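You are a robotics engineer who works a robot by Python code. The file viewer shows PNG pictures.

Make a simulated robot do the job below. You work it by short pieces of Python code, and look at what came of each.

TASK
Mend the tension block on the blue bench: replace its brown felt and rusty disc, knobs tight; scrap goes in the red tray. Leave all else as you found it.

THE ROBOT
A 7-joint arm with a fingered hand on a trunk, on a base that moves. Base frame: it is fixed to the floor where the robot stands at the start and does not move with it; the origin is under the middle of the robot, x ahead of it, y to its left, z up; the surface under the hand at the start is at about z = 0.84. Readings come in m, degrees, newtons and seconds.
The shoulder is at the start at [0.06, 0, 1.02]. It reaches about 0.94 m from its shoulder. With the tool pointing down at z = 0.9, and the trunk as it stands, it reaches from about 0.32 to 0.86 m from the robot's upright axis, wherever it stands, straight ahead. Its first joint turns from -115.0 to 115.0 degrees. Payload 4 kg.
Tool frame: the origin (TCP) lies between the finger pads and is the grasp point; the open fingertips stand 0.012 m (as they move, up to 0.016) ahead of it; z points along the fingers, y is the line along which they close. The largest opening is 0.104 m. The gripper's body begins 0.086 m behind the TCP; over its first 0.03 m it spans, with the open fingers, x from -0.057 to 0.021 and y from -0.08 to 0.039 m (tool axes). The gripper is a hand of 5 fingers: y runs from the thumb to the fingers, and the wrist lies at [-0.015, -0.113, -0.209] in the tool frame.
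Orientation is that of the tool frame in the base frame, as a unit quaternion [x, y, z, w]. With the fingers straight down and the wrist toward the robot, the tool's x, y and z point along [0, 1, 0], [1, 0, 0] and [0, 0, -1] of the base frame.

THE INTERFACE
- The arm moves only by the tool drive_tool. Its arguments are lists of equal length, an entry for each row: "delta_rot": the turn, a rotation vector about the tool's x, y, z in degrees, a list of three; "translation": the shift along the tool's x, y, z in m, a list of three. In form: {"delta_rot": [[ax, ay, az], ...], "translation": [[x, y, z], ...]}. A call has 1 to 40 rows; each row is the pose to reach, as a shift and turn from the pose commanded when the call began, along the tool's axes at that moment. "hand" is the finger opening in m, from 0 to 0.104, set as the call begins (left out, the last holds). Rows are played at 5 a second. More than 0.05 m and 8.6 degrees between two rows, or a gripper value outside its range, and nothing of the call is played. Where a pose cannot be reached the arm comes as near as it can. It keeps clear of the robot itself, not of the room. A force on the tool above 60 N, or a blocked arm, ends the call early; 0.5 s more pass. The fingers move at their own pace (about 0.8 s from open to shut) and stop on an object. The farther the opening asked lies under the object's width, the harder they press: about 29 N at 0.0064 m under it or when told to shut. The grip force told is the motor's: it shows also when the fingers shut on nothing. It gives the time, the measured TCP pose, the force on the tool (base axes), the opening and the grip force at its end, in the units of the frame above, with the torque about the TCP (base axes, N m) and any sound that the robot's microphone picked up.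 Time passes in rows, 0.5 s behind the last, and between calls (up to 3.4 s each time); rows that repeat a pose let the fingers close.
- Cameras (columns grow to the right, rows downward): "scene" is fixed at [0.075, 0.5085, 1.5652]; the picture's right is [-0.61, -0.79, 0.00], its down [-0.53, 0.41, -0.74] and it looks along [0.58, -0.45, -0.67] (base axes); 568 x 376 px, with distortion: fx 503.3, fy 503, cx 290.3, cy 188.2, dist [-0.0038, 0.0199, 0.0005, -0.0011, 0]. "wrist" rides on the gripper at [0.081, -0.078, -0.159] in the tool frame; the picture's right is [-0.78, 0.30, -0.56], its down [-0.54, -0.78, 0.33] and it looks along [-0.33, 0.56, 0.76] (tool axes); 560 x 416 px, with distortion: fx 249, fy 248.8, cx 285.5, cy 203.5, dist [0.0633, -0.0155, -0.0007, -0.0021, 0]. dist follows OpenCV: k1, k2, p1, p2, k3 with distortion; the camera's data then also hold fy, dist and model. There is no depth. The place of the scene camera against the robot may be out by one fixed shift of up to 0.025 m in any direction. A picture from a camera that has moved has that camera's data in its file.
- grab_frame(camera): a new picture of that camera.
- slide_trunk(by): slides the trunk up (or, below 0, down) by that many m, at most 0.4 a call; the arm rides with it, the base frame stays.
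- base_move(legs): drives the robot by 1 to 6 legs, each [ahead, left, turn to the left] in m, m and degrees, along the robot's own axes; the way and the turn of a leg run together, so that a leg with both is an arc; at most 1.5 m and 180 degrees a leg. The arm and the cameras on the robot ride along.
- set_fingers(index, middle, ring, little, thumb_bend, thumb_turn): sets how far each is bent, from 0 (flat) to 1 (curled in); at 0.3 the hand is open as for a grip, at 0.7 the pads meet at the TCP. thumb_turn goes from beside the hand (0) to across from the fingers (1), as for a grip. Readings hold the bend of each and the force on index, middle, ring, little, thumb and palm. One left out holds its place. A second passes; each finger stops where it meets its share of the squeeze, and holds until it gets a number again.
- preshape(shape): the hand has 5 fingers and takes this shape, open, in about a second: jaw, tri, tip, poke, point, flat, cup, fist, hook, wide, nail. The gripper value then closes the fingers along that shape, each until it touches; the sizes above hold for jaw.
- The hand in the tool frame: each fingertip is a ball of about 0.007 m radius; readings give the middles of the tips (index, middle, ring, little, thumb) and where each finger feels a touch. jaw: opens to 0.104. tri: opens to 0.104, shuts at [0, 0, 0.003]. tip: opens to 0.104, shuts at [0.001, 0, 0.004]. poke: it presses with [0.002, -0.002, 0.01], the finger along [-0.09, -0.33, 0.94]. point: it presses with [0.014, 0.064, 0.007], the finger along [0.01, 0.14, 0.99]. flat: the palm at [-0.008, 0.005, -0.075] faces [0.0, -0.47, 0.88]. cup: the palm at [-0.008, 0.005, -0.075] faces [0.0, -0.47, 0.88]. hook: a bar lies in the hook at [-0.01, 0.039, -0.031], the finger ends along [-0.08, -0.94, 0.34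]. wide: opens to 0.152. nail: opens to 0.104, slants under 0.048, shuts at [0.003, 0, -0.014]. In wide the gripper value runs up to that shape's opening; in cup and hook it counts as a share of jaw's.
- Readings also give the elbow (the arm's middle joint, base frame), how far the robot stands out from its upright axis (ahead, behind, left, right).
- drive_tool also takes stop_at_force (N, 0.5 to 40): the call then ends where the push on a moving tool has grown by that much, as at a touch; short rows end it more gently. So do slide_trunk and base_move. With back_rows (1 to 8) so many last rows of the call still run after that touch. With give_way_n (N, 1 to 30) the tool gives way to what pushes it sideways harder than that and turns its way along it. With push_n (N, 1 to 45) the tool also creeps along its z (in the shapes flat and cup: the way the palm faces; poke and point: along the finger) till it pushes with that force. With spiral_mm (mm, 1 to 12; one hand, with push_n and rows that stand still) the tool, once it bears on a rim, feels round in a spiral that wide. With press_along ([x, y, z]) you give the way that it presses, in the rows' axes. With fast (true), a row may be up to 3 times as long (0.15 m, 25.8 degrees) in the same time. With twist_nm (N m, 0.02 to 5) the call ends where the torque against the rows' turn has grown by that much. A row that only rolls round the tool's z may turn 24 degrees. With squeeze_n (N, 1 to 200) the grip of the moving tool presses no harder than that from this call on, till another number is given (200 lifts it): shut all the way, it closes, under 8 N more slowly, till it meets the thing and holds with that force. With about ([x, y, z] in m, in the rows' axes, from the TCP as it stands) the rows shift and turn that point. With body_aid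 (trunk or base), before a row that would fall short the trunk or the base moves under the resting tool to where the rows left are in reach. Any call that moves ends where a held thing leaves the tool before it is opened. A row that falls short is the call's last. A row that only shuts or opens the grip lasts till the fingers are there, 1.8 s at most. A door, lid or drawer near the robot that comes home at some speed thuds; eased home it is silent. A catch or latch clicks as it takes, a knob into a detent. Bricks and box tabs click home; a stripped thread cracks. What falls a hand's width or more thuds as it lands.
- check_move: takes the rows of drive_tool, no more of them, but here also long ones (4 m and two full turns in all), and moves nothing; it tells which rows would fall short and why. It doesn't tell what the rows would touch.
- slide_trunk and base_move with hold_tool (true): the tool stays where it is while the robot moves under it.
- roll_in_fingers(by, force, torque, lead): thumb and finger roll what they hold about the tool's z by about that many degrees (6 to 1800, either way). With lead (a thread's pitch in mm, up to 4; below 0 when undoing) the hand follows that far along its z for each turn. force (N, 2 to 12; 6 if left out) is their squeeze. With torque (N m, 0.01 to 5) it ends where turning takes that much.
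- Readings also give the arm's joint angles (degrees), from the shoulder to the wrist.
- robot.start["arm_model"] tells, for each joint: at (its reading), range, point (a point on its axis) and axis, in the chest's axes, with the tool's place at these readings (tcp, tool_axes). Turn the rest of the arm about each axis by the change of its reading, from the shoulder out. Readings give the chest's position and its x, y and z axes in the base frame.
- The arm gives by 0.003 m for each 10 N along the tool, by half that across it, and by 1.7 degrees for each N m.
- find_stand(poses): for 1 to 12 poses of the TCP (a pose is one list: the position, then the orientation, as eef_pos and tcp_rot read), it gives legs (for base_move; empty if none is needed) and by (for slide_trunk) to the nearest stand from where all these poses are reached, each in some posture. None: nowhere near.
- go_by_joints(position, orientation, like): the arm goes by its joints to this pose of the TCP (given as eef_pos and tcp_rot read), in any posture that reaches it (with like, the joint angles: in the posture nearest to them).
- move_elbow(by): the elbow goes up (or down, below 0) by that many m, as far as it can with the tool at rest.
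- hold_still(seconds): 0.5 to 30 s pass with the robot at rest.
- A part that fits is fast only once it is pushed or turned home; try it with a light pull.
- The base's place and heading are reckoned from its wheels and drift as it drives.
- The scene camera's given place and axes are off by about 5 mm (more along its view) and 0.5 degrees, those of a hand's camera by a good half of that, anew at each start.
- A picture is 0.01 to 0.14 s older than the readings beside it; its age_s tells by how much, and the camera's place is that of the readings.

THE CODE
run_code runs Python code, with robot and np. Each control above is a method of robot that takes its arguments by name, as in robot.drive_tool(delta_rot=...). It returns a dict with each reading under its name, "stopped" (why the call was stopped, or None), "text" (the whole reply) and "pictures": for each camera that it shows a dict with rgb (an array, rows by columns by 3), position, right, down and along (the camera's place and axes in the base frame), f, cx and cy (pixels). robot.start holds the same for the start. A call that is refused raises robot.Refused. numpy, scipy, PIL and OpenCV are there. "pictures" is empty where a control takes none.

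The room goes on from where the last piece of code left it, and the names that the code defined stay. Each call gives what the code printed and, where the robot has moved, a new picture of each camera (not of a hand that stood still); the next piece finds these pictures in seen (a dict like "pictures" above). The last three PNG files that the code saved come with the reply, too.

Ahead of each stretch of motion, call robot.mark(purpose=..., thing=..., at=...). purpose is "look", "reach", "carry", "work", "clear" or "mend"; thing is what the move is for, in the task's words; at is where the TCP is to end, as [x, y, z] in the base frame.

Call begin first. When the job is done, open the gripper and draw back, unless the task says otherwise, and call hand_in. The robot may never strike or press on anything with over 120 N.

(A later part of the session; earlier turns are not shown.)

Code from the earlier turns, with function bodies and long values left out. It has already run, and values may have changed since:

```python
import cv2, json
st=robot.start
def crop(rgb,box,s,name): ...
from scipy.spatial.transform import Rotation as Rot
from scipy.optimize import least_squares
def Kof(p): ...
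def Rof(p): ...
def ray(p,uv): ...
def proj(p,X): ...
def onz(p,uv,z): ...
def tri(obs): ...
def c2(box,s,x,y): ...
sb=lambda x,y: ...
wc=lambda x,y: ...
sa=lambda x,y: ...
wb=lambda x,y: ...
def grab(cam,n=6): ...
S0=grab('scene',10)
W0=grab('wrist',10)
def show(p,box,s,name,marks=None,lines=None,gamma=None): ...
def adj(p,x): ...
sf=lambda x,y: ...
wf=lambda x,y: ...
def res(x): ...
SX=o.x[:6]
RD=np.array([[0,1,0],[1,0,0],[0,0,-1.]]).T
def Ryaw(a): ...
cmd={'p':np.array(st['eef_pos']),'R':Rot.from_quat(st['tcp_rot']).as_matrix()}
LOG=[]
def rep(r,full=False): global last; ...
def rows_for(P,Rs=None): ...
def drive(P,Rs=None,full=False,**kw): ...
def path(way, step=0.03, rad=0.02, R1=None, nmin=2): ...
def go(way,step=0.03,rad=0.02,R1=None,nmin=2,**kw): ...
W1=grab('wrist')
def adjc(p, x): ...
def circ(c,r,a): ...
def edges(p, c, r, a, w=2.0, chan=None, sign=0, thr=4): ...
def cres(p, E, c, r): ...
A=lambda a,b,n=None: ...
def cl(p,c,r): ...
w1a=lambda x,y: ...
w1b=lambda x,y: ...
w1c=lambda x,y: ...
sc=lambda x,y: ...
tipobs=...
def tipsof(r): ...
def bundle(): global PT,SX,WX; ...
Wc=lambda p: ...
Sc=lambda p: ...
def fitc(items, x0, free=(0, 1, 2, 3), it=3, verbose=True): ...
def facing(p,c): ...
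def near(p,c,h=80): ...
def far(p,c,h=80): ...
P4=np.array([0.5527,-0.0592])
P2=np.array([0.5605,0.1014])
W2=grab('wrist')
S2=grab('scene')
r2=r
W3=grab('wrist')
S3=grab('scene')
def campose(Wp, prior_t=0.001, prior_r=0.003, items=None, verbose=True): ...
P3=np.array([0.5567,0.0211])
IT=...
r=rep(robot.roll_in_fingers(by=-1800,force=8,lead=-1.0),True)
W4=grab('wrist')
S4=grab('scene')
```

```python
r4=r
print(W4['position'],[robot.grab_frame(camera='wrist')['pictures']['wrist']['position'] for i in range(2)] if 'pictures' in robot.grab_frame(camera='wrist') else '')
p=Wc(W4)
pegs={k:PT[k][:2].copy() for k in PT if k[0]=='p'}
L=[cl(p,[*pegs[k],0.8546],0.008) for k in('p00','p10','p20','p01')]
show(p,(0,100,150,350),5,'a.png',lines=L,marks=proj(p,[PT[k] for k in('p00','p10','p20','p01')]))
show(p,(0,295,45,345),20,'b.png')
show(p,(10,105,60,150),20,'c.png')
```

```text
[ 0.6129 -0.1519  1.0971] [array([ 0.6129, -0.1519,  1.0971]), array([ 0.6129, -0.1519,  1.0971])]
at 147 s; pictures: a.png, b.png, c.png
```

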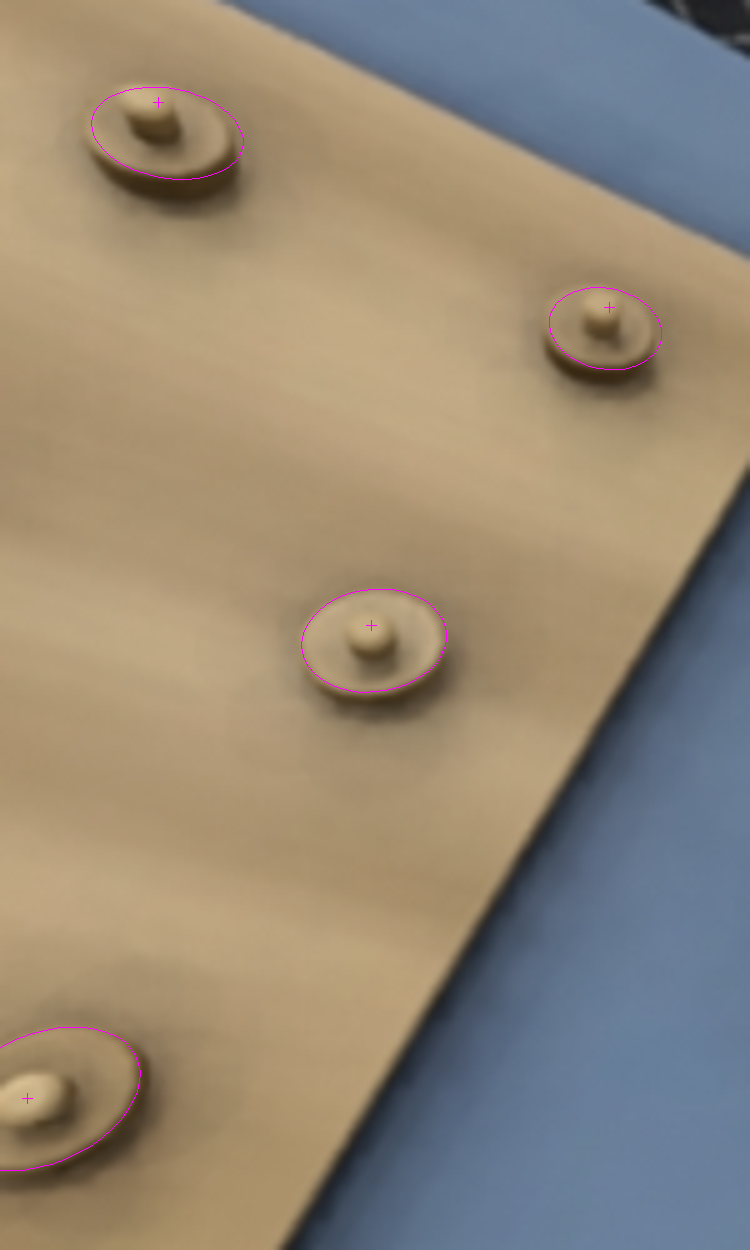

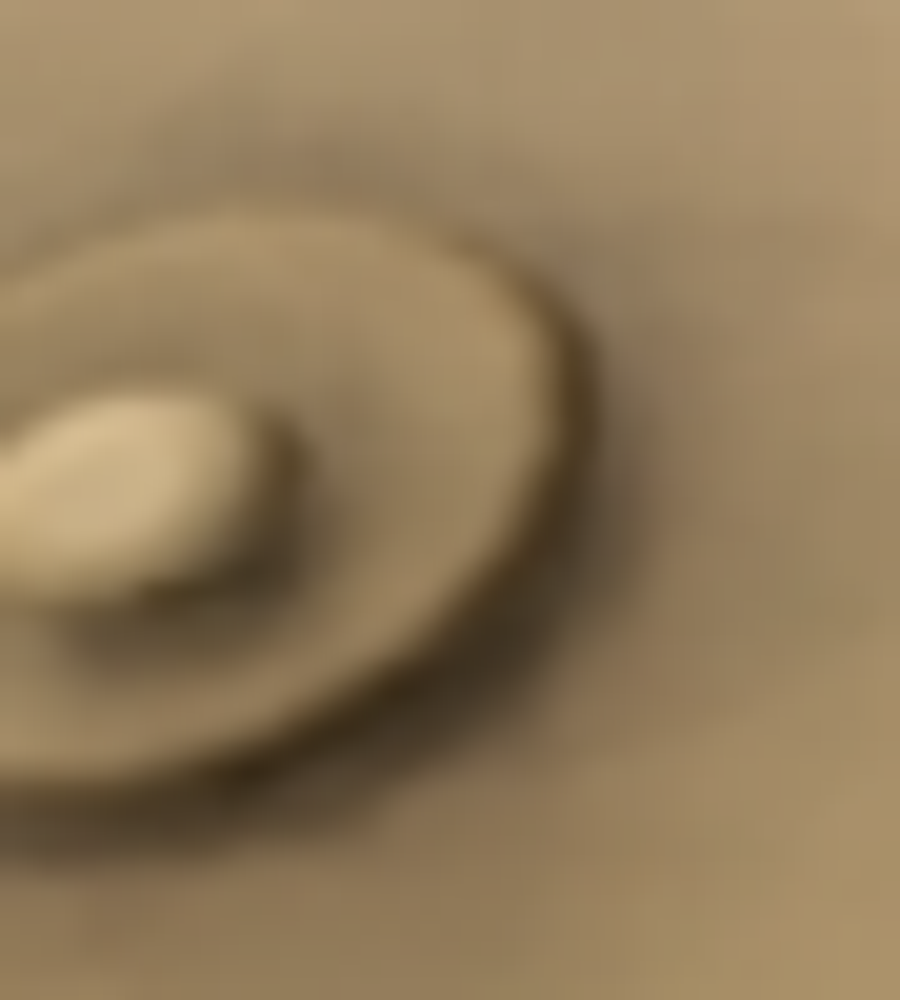

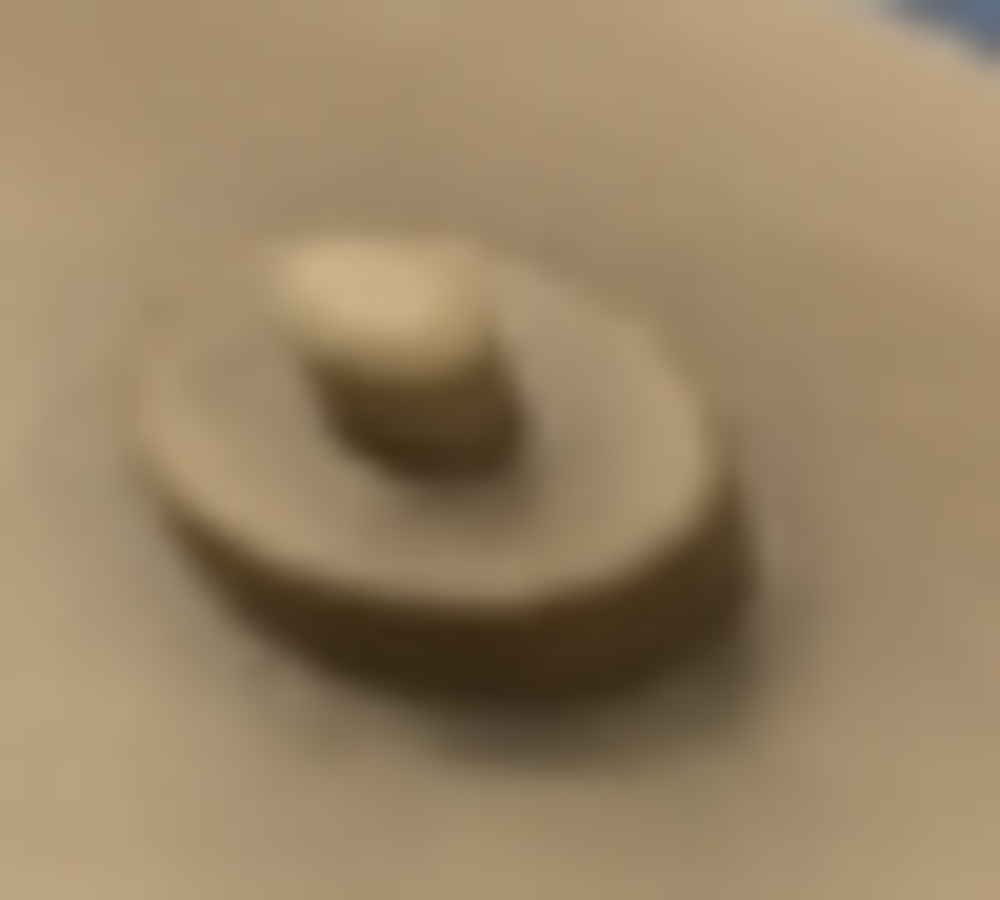

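```python
rW={0:st,1:LOG[1],2:r2,3:LOG[3],4:r4}; WP={0:W0,1:W1,2:W2,3:W3,4:W4}
mt=[];mr=[]
for i in WP:
    R=Rot.from_quat(rW[i]['tcp_rot']).as_matrix(); mt.append(R.T@(WP[i]['position']-np.array(rW[i]['eef_pos']))); mr.append(Rot.from_matrix(R.T@Rof(WP[i]).T))
    print(i,mt[-1],mr[-1].as_rotvec(degrees=True))
MT=np.mean(mt,0); MR=Rot.concatenate(mr).mean().as_matrix(); print(MT)
def grid(g,i,j):
    c,s=np.cos(g[2]),np.sin(g[2]); return np.array([g[0]+c*i*g[3]+s*j*g[4], g[1]+s*i*g[3]-c*j*g[4]])
G=np.array([0.4957,-0.1871,-0.053,0.0622,0.060])
vis={0:[(0,0),(1,0),(2,0),(3,0),(0,1),(1,1),(2,1),(2,2),(0,4)],1:[(0,0),(0,1),(0,2),(1,1),(1,2)],2:[(0,0),(0,1),(1,1)],3:[(0,0),(0,1),(1,1)],4:[(0,0),(1,0),(2,0),(0,1)],
 'S':[(0,0),(1,0),(2,0),(3,0),(0,1),(1,1),(2,1),(3,1),(0,2),(2,2),(3,2),(0,3),(0,4),(1,4),(2,4)]}
par=dict(G=G,zc=0.8546,rc=0.008,P2=P2,P3=P3,P4=P4,zf=0.8765,rf=0.0201,zk=0.932,rk=0.0132)
def pack(par): return np.r_[par['G'],par['zc'],par['rc'],par['P2'],par['P3'],par['P4'],par['zf'],par['rf'],par['zk'],par['rk']]
def unpack(v): return dict(G=v[:5],zc=v[5],rc=v[6],P2=v[7:9],P3=v[9:11],P4=v[11:13],zf=v[13],rf=v[14],zk=v[15],rk=v[16])
def feat(par,f):
    if f[0]=='peg': return [*grid(par['G'],*f[1]),par['zc']],par['rc']
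    if f[0]=='felt': return [*par[f[1]],par['zf']],par['rf']
    if f[0]=='knob': return [*par[f[1]],par['zk']],par['rk']
FE={}
for i in vis:
    F=[(('peg',ij),'n',60,dict(chan=(1,1,1),sign=-1,w=1.5)) for ij in vis[i]]
    if i==4: F+=[(('felt','P4'),'n',75,{})]
    else:
        F+=[(('felt',k),'n',80 if k!='P4' or i in(0,1,'S') else 60,{}) for k in('P2','P3','P4')]+[(('knob',k),'f',85,{}) for k in(('P2','P3','P4') if i in(0,1,'S') else('P2','P3'))]
    FE[i]=F
def cres2(p,E,c,r):
    # fast: back-project to the circle's plane, scale the radial error to pixels
    n=cv2.undistortPoints(E.reshape(-1,1,2),Kof(p),np.array(p['dist'])).reshape(-1,2); d=np.c_[n,np.ones(len(n))]@Rof(p); o=np.array(p['position'])
    X=o+d*((c[2]-o[2])/d[:,2])[:,None]; v=X[:,:2]-np.array(c[:2]); a=np.arctan2(v[:,1],v[:,0])
    u=proj(p,circ(c,r,a)); t=proj(p,circ(c,r,a+1e-3))-u; t/=np.linalg.norm(t,axis=1)[:,None]; e=E-u
    return e[:,0]*t[:,1]-e[:,1]*t[:,0]
def tcp_from_cam(p):   # p: a corrected camera -> TCP pose
    Rc=Rof(p); Rn=Rot.from_rotvec(WX[3:6]).as_matrix().T@Rc; pos=np.array(p['position'])-Rn.T@WX[:3]
    Rt=Rn.T@MR.T; return pos-Rt@MT,Rt
def cam_from_tcp(Wp,pos,Rt):
    q=dict(Wp); q['position']=np.array(pos)+Rt@MT; q['right'],q['down'],q['along']=(Rt@MR).T; return q
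def fused(Wp,r):
    Rt=Rot.from_quat(r['tcp_rot']).as_matrix(); q=cam_from_tcp(Wp,r['eef_pos'],Rt)
    q['position']=(q['position']+Wp['position'])/2
    q['right'],q['down'],q['along']=Rot.from_matrix(np.array([Rof(q),Rof(Wp)])).mean().as_matrix(); return q
WF={i:fused(WP[i],rW[i]) for i in WP}
keys=list(WP); x=np.r_[SX,WX,np.zeros(6*len(keys)),pack(par)]
def cams_(x):
    d={'S':adj(S0,x[:6])}
    for n,i in enumerate(keys): d[i]=adjc(adj(WF[i],x[12+6*n:18+6*n]),x[6:12])
    return d
for it in range(2):
    C=cams_(x); pr=unpack(x[12+6*len(keys):]); EE=[]
    for i in FE:
        for f,side,h,kw in FE[i]:
            c,r_=feat(pr,f); a=(near if side=='n' else far)(C[i],c,h)[::2]; E=edges(C[i],c,r_,a,**{'w':1.5,**kw})
            if len(E): EE.append((i,f,E))
    def res(x):
        C=cams_(x); pr=unpack(x[12+6*len(keys):]); r=[cres2(C[i],E,*feat(pr,f))/0.5 for i,f,E in EE]
        r+=[x[:3]/0.015,x[3:6]/0.006,x[6:9]/0.002,x[9:12]/0.004]
        for n in range(len(keys)): r+=[x[12+6*n:15+6*n]/0.0005,x[15+6*n:18+6*n]/0.0015]
        for t,p_,Xk,uv,s in tipobs:
            cam=C['S'] if t=='S' else C[0 if p_ is W0 else 1]; r.append((proj(cam,Xk)[0]-uv)/(s*1.3))
        return np.concatenate(r)
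    o=least_squares(res,x,loss='soft_l1',x_scale=1e-3,max_nfev=15); x=o.x; print(o.cost,len(o.fun))
print('SX',x[:6],'WX',x[6:12]); print(x[12:12+6*len(keys)].reshape(-1,6)); print(unpack(x[12+6*len(keys):]))
xb=x.copy()
```

```text
0 [ 0.0813 -0.0787 -0.16  ] [-38.7449  38.3787 143.6902]
1 [ 0.0819 -0.0774 -0.1601] [-38.732   38.4657 143.5564]
2 [ 0.081  -0.078  -0.1597] [-38.6294  38.3242 143.5386]
3 [ 0.0808 -0.0785 -0.1611] [-38.6529  38.5147 143.6402]
4 [ 0.0814 -0.079  -0.1591] [-38.6742  38.473  143.5483]
[ 0.0813 -0.0783 -0.16  ]
34.32292508369952 651
41.83429089613874 673
SX [ 0.0009  0.001  -0.0152  0.0027  0.0027  0.0018] WX [ 0.0012 -0.0016  0.0015 -0.0013  0.0004 -0.0002]
[[-0.0002  0.0001  0.     -0.0005  0.0006  0.001 ]
 [ 0.0001 -0.0002 -0.0006  0.0001 -0.0003  0.    ]
 [ 0.0005  0.0001  0.0001 -0.     -0.0006 -0.0001]
 [-0.0003 -0.0001  0.0001  0.0004  0.0005 -0.0001]
 [-0.0001 -0.      0.0002 -0.0001  0.0003 -0.0007]]
{'G': array([ 0.4955, -0.1874, -0.0511,  0.0623,  0.0604]), 'zc': np.float64(0.8557774223466035), 'rc': np.float64(0.007442951086704801), 'P2': array([0.5608, 0.1009]), 'P3': array([0.5567, 0.0209]), 'P4': array([ 0.5526, -0.0594]), 'zf': np.float64(0.8760098199403676), 'rf': np.float64(0.019902282229194858), 'zk': np.float64(0.9309430282648531), 'rk': np.float64(0.013365874786226231)}
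at 147 s; pictures: none, as the robot has not moved
```

```python
SX=xb[:6].copy(); WX=xb[6:12].copy(); par=unpack(xb[12+6*len(keys):]); G=par['G']; P2,P3,P4=par['P2'],par['P3'],par['P4']
C=cams_(xb); p=C[4]; tp,tR=tcp_from_cam(p); print('tcp',tp,Rot.from_matrix(tR@RD.T).as_rotvec(degrees=True))
mid=(np.array(r4['touch'][0])+np.array(r4['touch'][4]))/2; print('pinch',tp+tR@mid)
for z in(0.938,0.939,0.940,0.941):
    xk,_=fitc([(p,far(p,P4,50),{})],[*P4,z,par['rk']],free=(0,1))
xk,_=fitc([(p,far(p,P4,50),{})],[*P4,0.94,par['rk']],free=(2,))
xk,_=fitc([(p,near(p,P4,50),{})],[*P4,0.924,par['rk']],free=(2,))
p=Sc(S4); xk,_=fitc([(p,near(p,P4,25),{})],[*P4,0.923,par['rk']],free=(2,))
for i in range(4): print([grid(G,i,j) for j in range(2)])
```

```text
tcp [ 0.5516 -0.0586  0.9367] [ -0.6787   0.4898 169.4332]
pinch [ 0.5529 -0.0586  0.9331]
[ 0.5508 -0.0566  0.938   0.0134] n [13] rms 0.15
[ 0.5512 -0.0573  0.939   0.0134] n [13] rms 0.13
[ 0.5516 -0.058   0.94    0.0134] n [13] rms 0.11
[ 0.552  -0.0586  0.941   0.0134] n [13] rms 0.12
[ 0.5526 -0.0594  0.9422  0.0134] n [13] rms 0.13
[ 0.5526 -0.0594  0.9265  0.0134] n [10] rms 0.21
[ 0.5526 -0.0594  0.9173  0.0134] n [5] rms 0.1
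[array([ 0.4955, -0.1874]), array([ 0.4924, -0.2477])]
[array([ 0.5577, -0.1906]), array([ 0.5546, -0.2509])]
[array([ 0.62  , -0.1938]), array([ 0.6169, -0.2541])]
[array([ 0.6822, -0.1969]), array([ 0.6791, -0.2573])]
at 147 s; pictures: none, as the robot has not moved
```

```python
def ease(n,k=0.25):
    t=np.arange(1,n+1)/n; v=1/(1-k)
    return np.where(t<k,v*t*t/(2*k),np.where(t>1-k,1-v*(1-t)**2/(2*k),v*(t-k/2)))
_path=path
def path(way,step=0.03,rad=0.02,R1=None,nmin=2):
    P,_=_path(way,step,rad,None,nmin)
    if R1 is None: return P,None
    rv=Rot.from_matrix(cmd['R'].T@R1).as_rotvec(); n=max(len(P),int(np.ceil(np.degrees(np.linalg.norm(rv))/8.3/0.85)))
    P,_=_path(way,step,rad,None,n)
    return P,[cmd['R']@Rot.from_rotvec(rv*x).as_matrix() for x in ease(len(P),0.15)]
cmd['p']=tp.copy(); cmd['R']=tR.copy()
pg=grid(G,1,0); off=RD@mid
P,Rs=path([[tp[0],tp[1],0.962],[pg[0]-off[0],pg[1]-off[1],0.955],[pg[0]-off[0],pg[1]-off[1],0.895]],R1=RD,rad=0.025)
print(len(P),robot.check_move(**rows_for(P,Rs))['text'])
robot.mark(purpose='carry',thing='knob of post 4',at=[float(pg[0]-off[0]),float(pg[1]-off[1]),0.866])
r=drive(P,Rs,full=True)
W5=grab('wrist'); r5=r; p=Wc(fused(W5,r))
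show(p,(195,195,325,325),8,'a.png',lines=[cl(p,[*pg,par['zc']],par['rc'])],gamma=0.7)
```

```text
25 every row is in reach
fingertips at the last pose, as now bent (base frame): [[0.578, -0.191, 0.89], [0.558, -0.199, 0.952], [0.557, -0.216, 0.96], [0.555, -0.228, 0.965], [0.542, -0.191, 0.891]]
t 152.3 stop: None pos [0.5604, -0.1905, 0.8955] d_cmd(mm) [ 1.4 -0.1  0.5] rot_err [0.24 0.24 0.  ] F [-0.8, -0.3, -0.2] T [0.03, 0.02, 0.04] w 0.0162 g 29.6
   ff [28.6, 0.0, 0.0, 0.0, 28.9, 0.0] idx [-0.0003, 0.0164, 0.0038] th [0.0009, -0.0172, 0.0027] {'touch': [[0.0002, 0.0133, 0.0043], None, None, None, [0.0012, -0.0131, 0.0031]], "joints allow a turn about the tool's z of": [200.0, -160.0]}
time_s: 152.3
eef_pos: [0.5604, -0.1905, 0.8955]
tcp_rot: [0.707, 0.707, 0.0, -0.003]
contact_force: [-0.8, -0.3, -0.2]
torque: [0.03, 0.02, 0.04]
width: 0.0162
grasp_force: 29.6
shape: tip
bend: [0.62, 1.0, 1.0, 1.0, 0.62, 1.0]
finger forces: [28.6, 0.0, 0.0, 0.0, 28.9, 0.0]
fingertips: [[-0.0003, 0.0164, 0.0038], [-0.0076, -0.003, -0.0589], [-0.0261, -0.0053, -0.0661], [-0.0375, -0.0061, -0.0709], [0.0009, -0.0172, 0.0027]]
touch: [[0.0002, 0.0133, 0.0043], -, -, -, [0.0012, -0.0131, 0.0031]]
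joint angles: [45.0, 30.0, 21.7, 100.6, 19.8, 19.5, -45.9]
elbow: [0.1857, -0.1224, 1.3197]
joints allow a turn about the tool's z of: [200.0, -160.0]
trunk travel left (down, up): [-0.598, 0.392]
robot x, y, heading: [-0.0011, 0.0012, 0.1]
stands out: [0.605, 0.276, 0.276, 0.276]
chest position: [0.0008, -0.0008, 1.0179]
chest axes: [[1.0, 0.0, -0.0013], [0.0, 1.0, 0.0002], [0.0013, -0.0002, 1.0]]
at 152 s; pictures: scene, wrist, a.png
```

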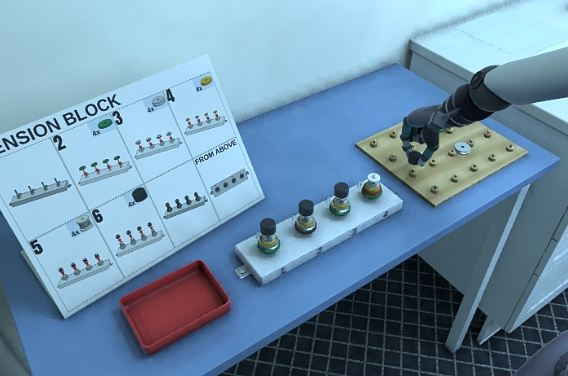

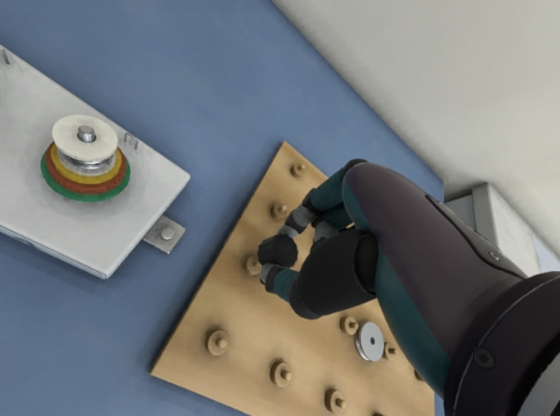

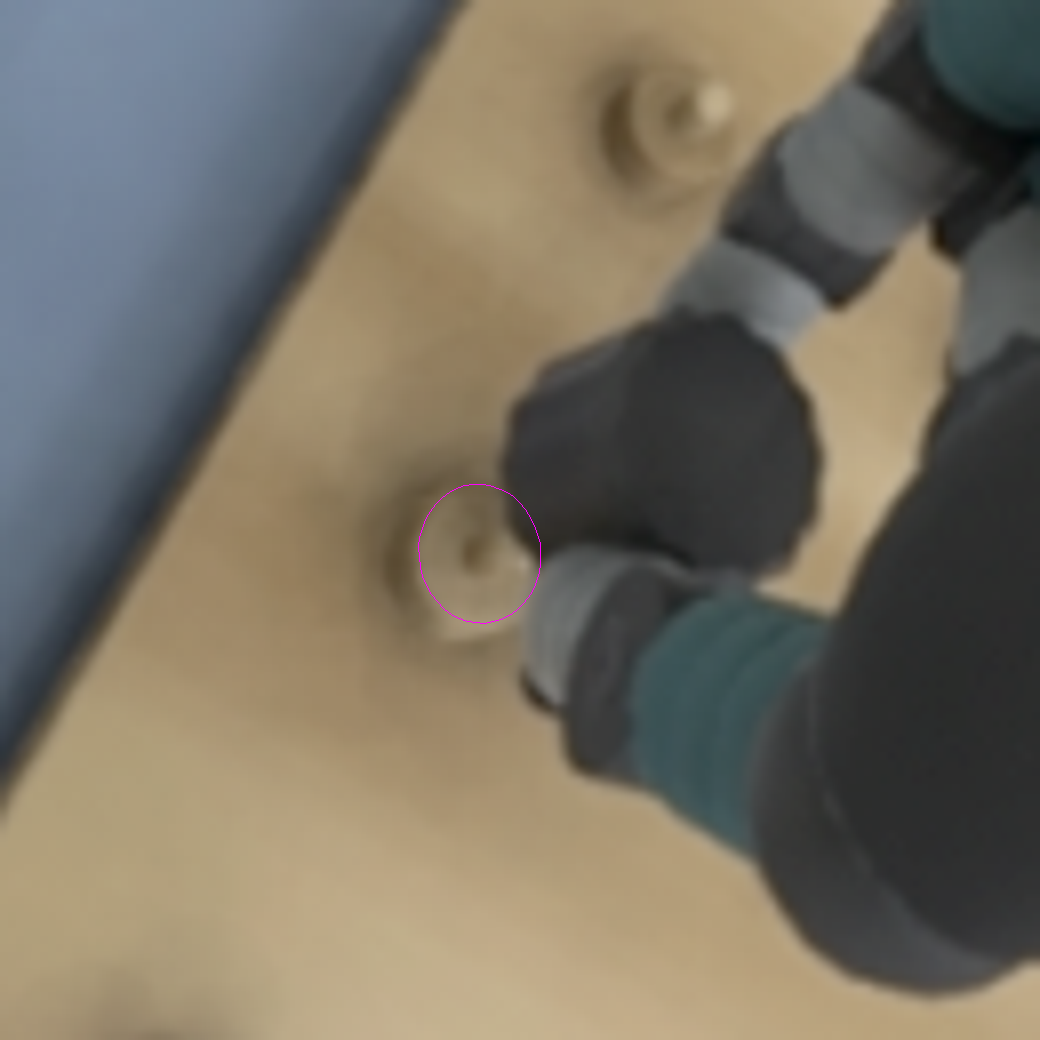

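```python
PEGKW=dict(chan=(1,1,1),sign=-1)
def locate(Wp,r,pegs=(),felts=(),knobs=(),extra=(),prior_t=0.0008,prior_r=0.002,verbose=True):
    p0=Wc(fused(Wp,r)); x=np.zeros(6)
    its=[([*grid(G,*ij),par['zc']],par['rc'],'n',60,PEGKW) for ij in pegs]+[([*c,par['zf']],par['rf'],'n',h,{}) for c,h in felts]+[([*c,par['zk']],par['rk'],'f',80,{}) for c in knobs]+list(extra)
    for it in range(3):
        p=adj(p0,x); Es=[(edges(p,c,r_,(near if side=='n' else far)(p,c,h),**{**kw,'w':2.5 if it==0 else 1.0}),c,r_) for c,r_,side,h,kw in its]
        f=lambda y:np.concatenate([cres2(adj(p0,y),E,c,r_)/0.6 for E,c,r_ in Es if len(E)]+[y[:3]/prior_t,y[3:]/prior_r])
        o=least_squares(f,x,loss='soft_l1',x_scale=1e-3); x=o.x
    p=adj(p0,x); tp,tR=tcp_from_cam(p)
    if verbose: print('corr',x,'rms px',(0.6*np.sqrt(np.mean(o.fun**2))).round(2),'| tcp',tp,'tilt',Rot.from_matrix(tR@RD.T).as_rotvec(degrees=True).round(2),'| minus cmd mm',((tp-cmd['p'])*1e3).round(1))
    return p,tp,tR
p,tp,tR=locate(W5,r5,pegs=[(0,0),(0,1),(1,0),(2,0),(3,0),(0,2),(1,2)],felts=[(P4,85)]); p5=p
mid=(np.array(r5['touch'][0])+np.array(r5['touch'][4]))/2; print('pinch',tp+tR@mid,'peg',pg)
for z in(0.898,0.899,0.900,0.901):
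    xk,_=fitc([(p,far(p,pg,50),{})],[*(tp[:2]),z,par['rk']],free=(0,1))
model=[(0.916,0.0135),(0.876,0.02),(0.880,0.02),(0.888,0.018),(0.894,0.015)]
show(p,(30,105,145,215),10,'a.png',gamma=0.8)
show(p,(30,105,145,215),10,'b.png',lines=[proj(p,circ([*P4,z],r_,near(p,P4,100))) for z,r_ in model],marks=proj(p,[[*P4,z] for z in(0.916,0.92,0.924)]),gamma=0.8)
S5=grab('scene'); show(Sc(S5),(350,160,400,215),20,'c.png',gamma=0.8)
```

```text
corr [ 0.0005 -0.0008 -0.0002  0.0022 -0.0004  0.0027] rms px 0.2 | tcp [ 0.5615 -0.1911  0.8948] tilt [0.34 0.17 0.18] | minus cmd mm [ 2.5 -0.7 -0.2]
pinch [ 0.5616 -0.1904  0.8911] peg [ 0.5577 -0.1906]
[ 0.5626 -0.1915  0.898   0.0134] n [13] rms 0.15
[ 0.5621 -0.1909  0.899   0.0134] n [13] rms 0.15
[ 0.5615 -0.1903  0.9     0.0134] n [13] rms 0.15
[ 0.561  -0.1897  0.901   0.0134] n [13] rms 0.14
at 152 s; pictures: a.png, b.png, c.png
```

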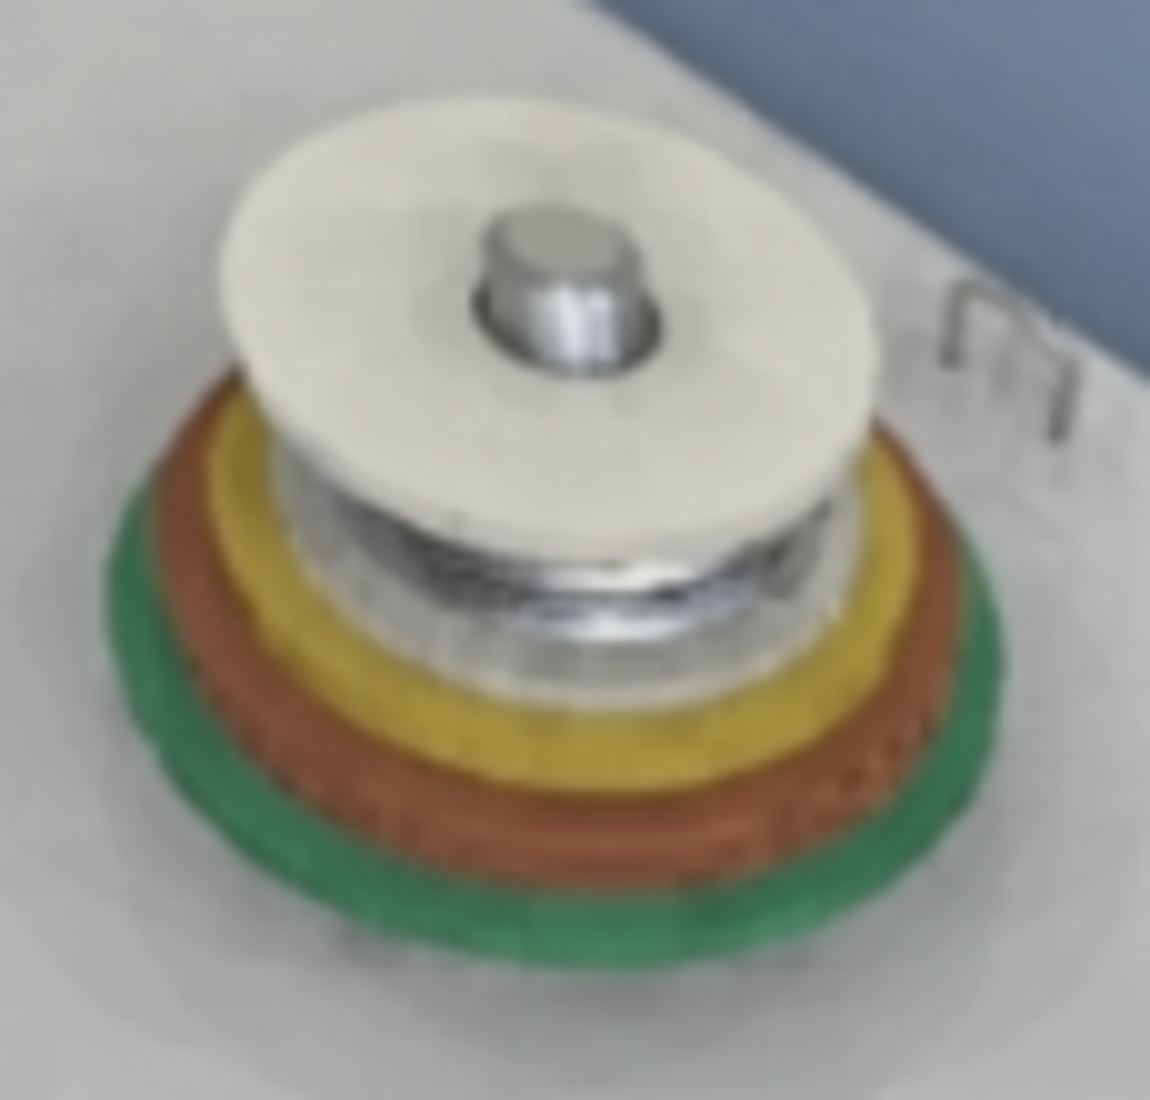

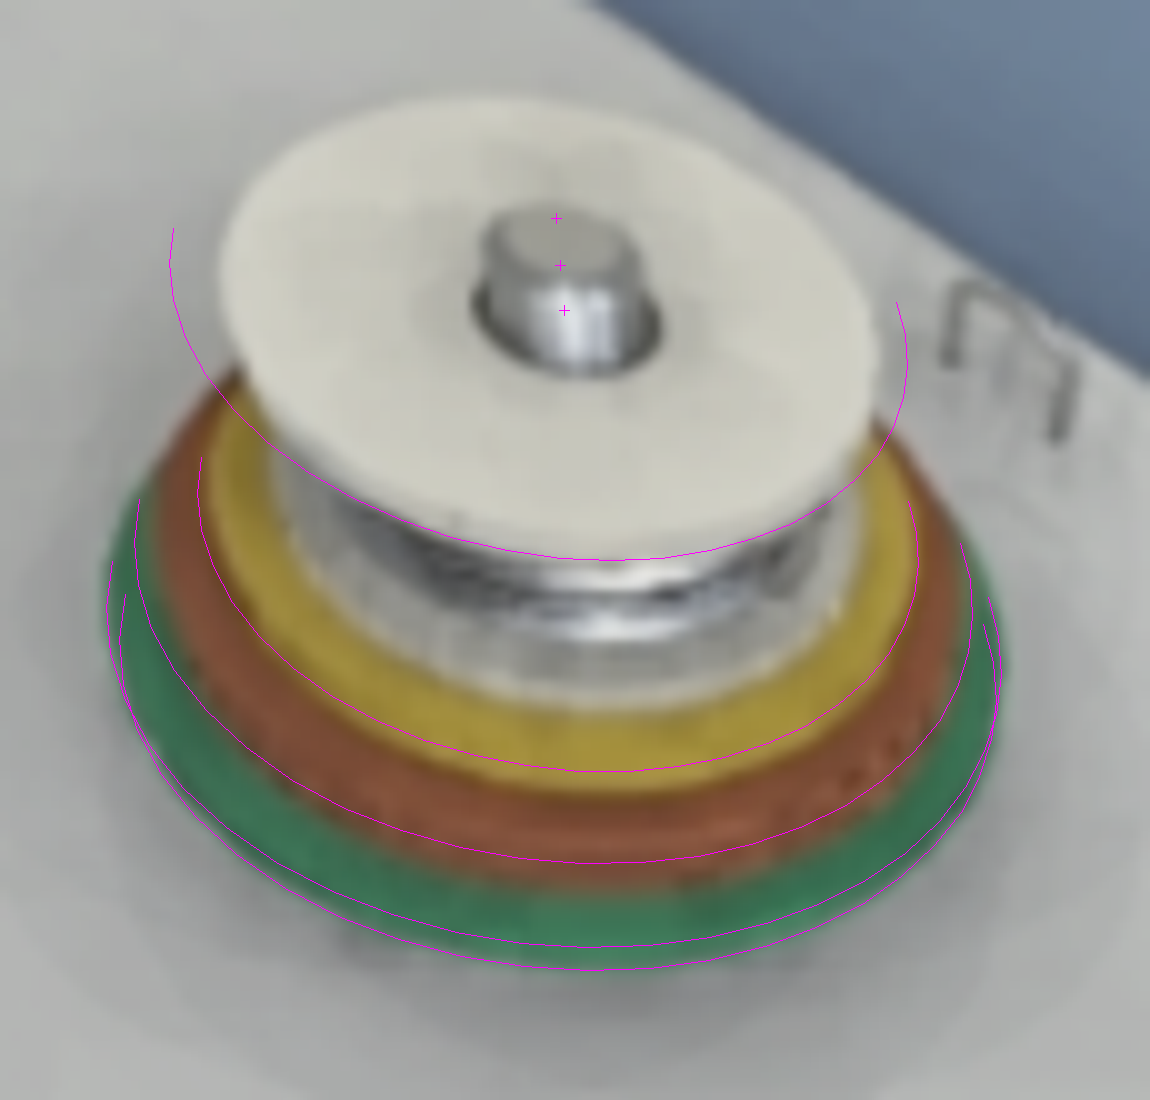

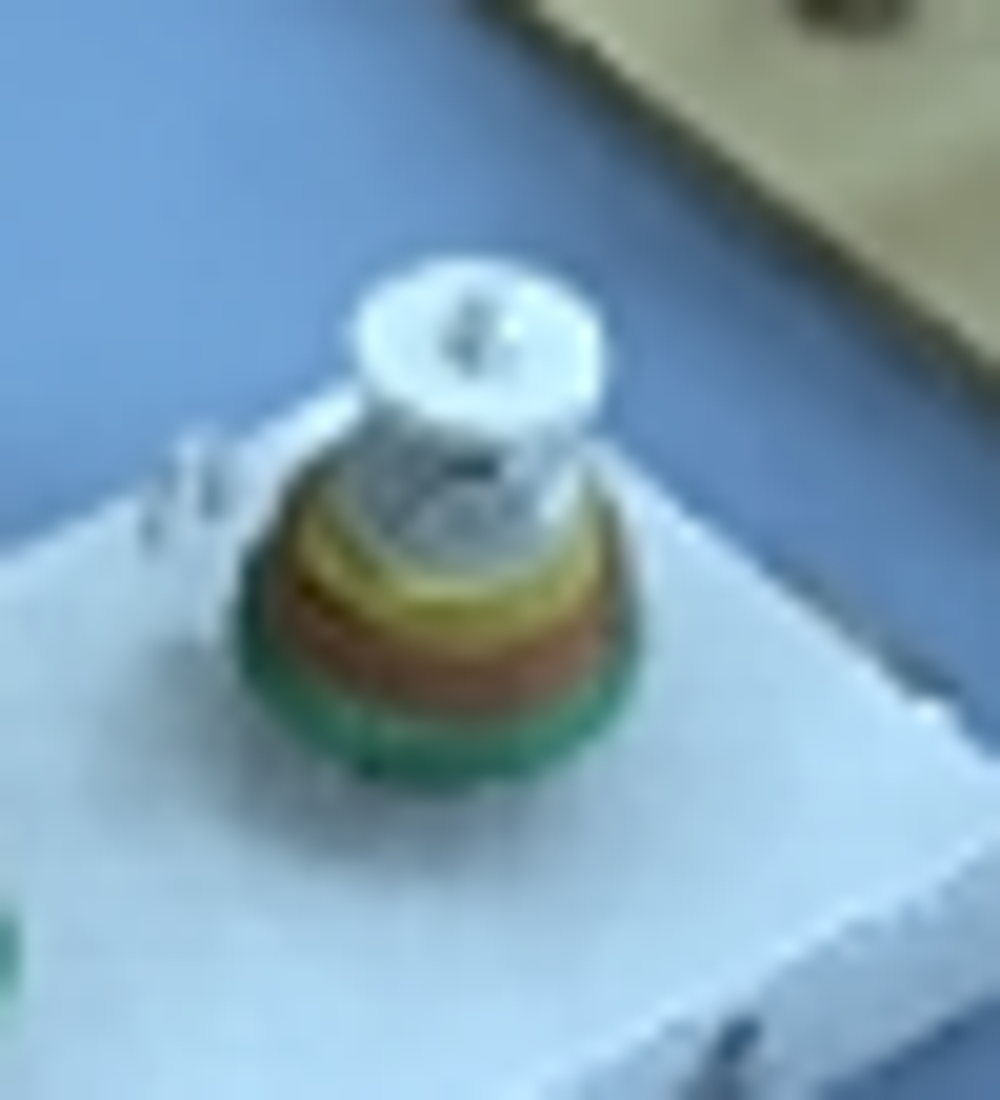

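```python
cmd['p']=tp.copy(); cmd['R']=tR.copy()
t=np.array([pg[0]-0.0000,pg[1]-0.0007])
P=[[t[0]+0.001,t[1],0.889],[*t,0.883],[*t,0.878],[*t,0.874],[*t,0.871],[*t,0.868],[*t,0.866],[*t,0.8645]]
r=drive(P,[RD]*len(P),stop_at_force=3,full=True)
W6=grab('wrist'); r6=r
p,tp,tR=locate(W6,r6,pegs=[(0,0),(0,1),(2,0),(3,0),(0,2)],felts=[(P4,85)])
show(p,(225,195,325,305),9,'a.png',lines=[cl(p,[*pg,0.855+0.0155],par['rk']),cl(p,[*pg,0.855],0.013)],gamma=0.7)
S6=grab('scene'); show(Sc(S6),(385,125,455,185),14,'b.png',gamma=0.8)
```

```text
t 154.1 stop: stopped in row 6: the force on the tool changed by as much as was asked; the commanded pose now lies on the row's line, as far along as the tool got pos [0.5568, -0.1911, 0.8744] d_cmd(mm) [-0.9  0.2  9.9] rot_err [-0.08 -0.24  0.08] F [-0.4, 0.5, -0.2] T [-0.03, -0.02, 0.03] w 0.0161 g 28.8
   ff [27.8, 0.1, 0.1, 0.0, 27.6, 0.1] idx [0.0018, 0.0158, 0.0038] th [0.0, -0.0171, 0.0024] {'touch': [[0.0008, 0.0124, 0.0045], None, None, None, [-0.0004, -0.0138, 0.0035]], "joints allow a turn about the tool's z of": [200.0, -170.0], 'stopped in row 6': "the force on the tool changed by as much as was asked; the commanded pose now lies on the row's line, as far along as the tool got"}
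time_s: 154.1
eef_pos: [0.5568, -0.1911, 0.8744]
tcp_rot: [0.707, 0.708, 0.001, 0.002]
contact_force: [-0.4, 0.5, -0.2]
torque: [-0.03, -0.02, 0.03]
width: 0.0161
grasp_force: 28.8
shape: tip
bend: [0.62, 1.0, 1.0, 1.0, 0.62, 1.0]
finger forces: [27.8, 0.1, 0.1, 0.0, 27.6, 0.1]
fingertips: [[0.0018, 0.0158, 0.0038], [-0.0076, -0.003, -0.0589], [-0.0261, -0.0053, -0.0661], [-0.0375, -0.0061, -0.0709], [0.0, -0.0171, 0.0024]]
touch: [[0.0008, 0.0124, 0.0045], -, -, -, [-0.0004, -0.0138, 0.0035]]
joint angles: [46.6, 32.0, 23.5, 102.5, 20.3, 15.6, -48.1]
elbow: [0.1846, -0.1366, 1.3155]
joints allow a turn about the tool's z of: [200.0, -170.0]
trunk travel left (down, up): [-0.598, 0.392]
robot x, y, heading: [-0.0011, 0.0012, 0.1]
stands out: [0.6, 0.276, 0.276, 0.276]
chest position: [0.0008, -0.0008, 1.0179]
chest axes: [[1.0, 0.0, -0.0012], [0.0, 1.0, 0.0002], [0.0012, -0.0002, 1.0]]
stopped in row 6: the force on the tool changed by as much as was asked; the commanded pose now lies on the row's line, as far along as the tool got
corr [ 0.0005 -0.      0.0004  0.0027 -0.0001  0.0002] rms px 0.24 | tcp [ 0.5575 -0.1911  0.8743] tilt [ 0.1  -0.21  0.06] | minus cmd mm [-0.2  0.2  9.8]
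at 154 s; pictures: scene, wrist, a.png, b.png
```

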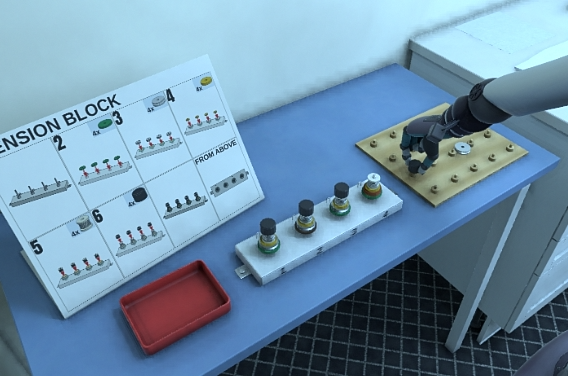

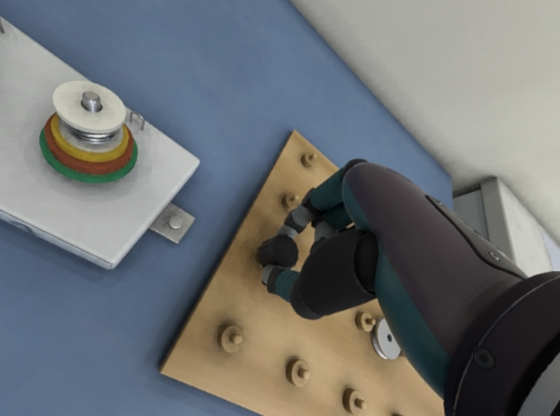

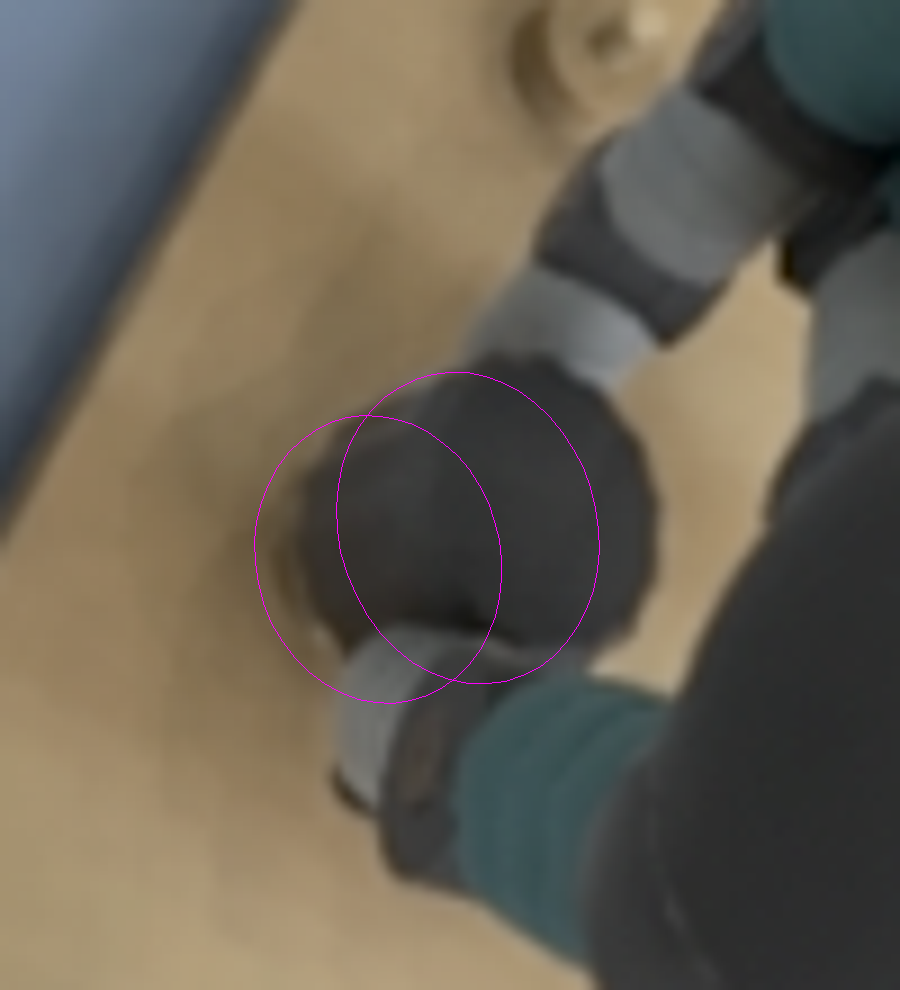

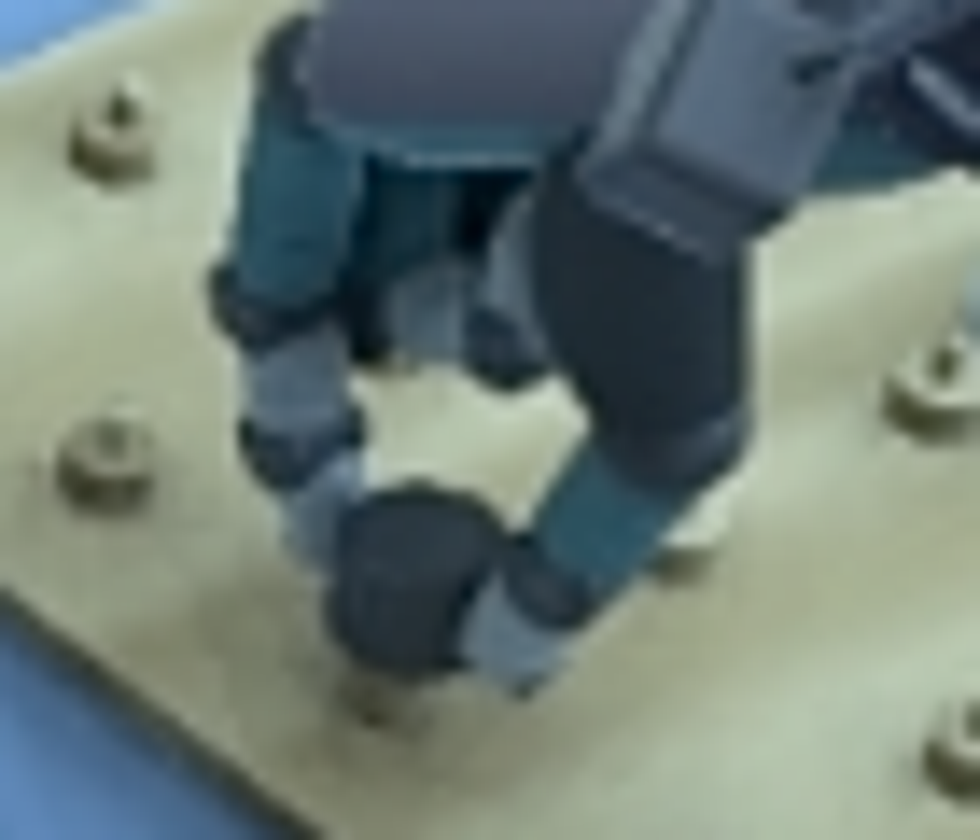

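```python
p6=p; tp6,tR6=tp,tR
L=[];M=[]
for ij in[(0,0),(0,1),(0,2)]:
    c=grid(G,*ij); L+=[cl(p,[*c,0.8555],0.0078)]; M+=list(proj(p,[[*c,z] for z in(0.8555,0.860,0.864,0.868)]))
show(p,(210,315,325,400),11,'a.png',lines=L,marks=M)
show(p,(210,315,325,400),11,'b.png')
for z in(0.878,0.879,0.880,0.881):
    xk,_=fitc([(p,far(p,pg,50),{})],[*(tp[:2]),z,par['rk']],free=(0,1))
ps=Sc(S6); show(ps,(398,148,432,184),28,'c.png',lines=[cl(ps,[*pg,0.8555],0.0078),cl(ps,[*pg,0.8795],0.0133)],gamma=0.7)
```

```text
[ 0.5582 -0.1917  0.878   0.0134] n [13] rms 0.16
[ 0.5576 -0.1911  0.879   0.0134] n [13] rms 0.18
[ 0.5571 -0.1905  0.88    0.0134] n [13] rms 0.18
[ 0.5565 -0.1899  0.881   0.0134] n [13] rms 0.18
at 154 s; pictures: a.png, b.png, c.png
```

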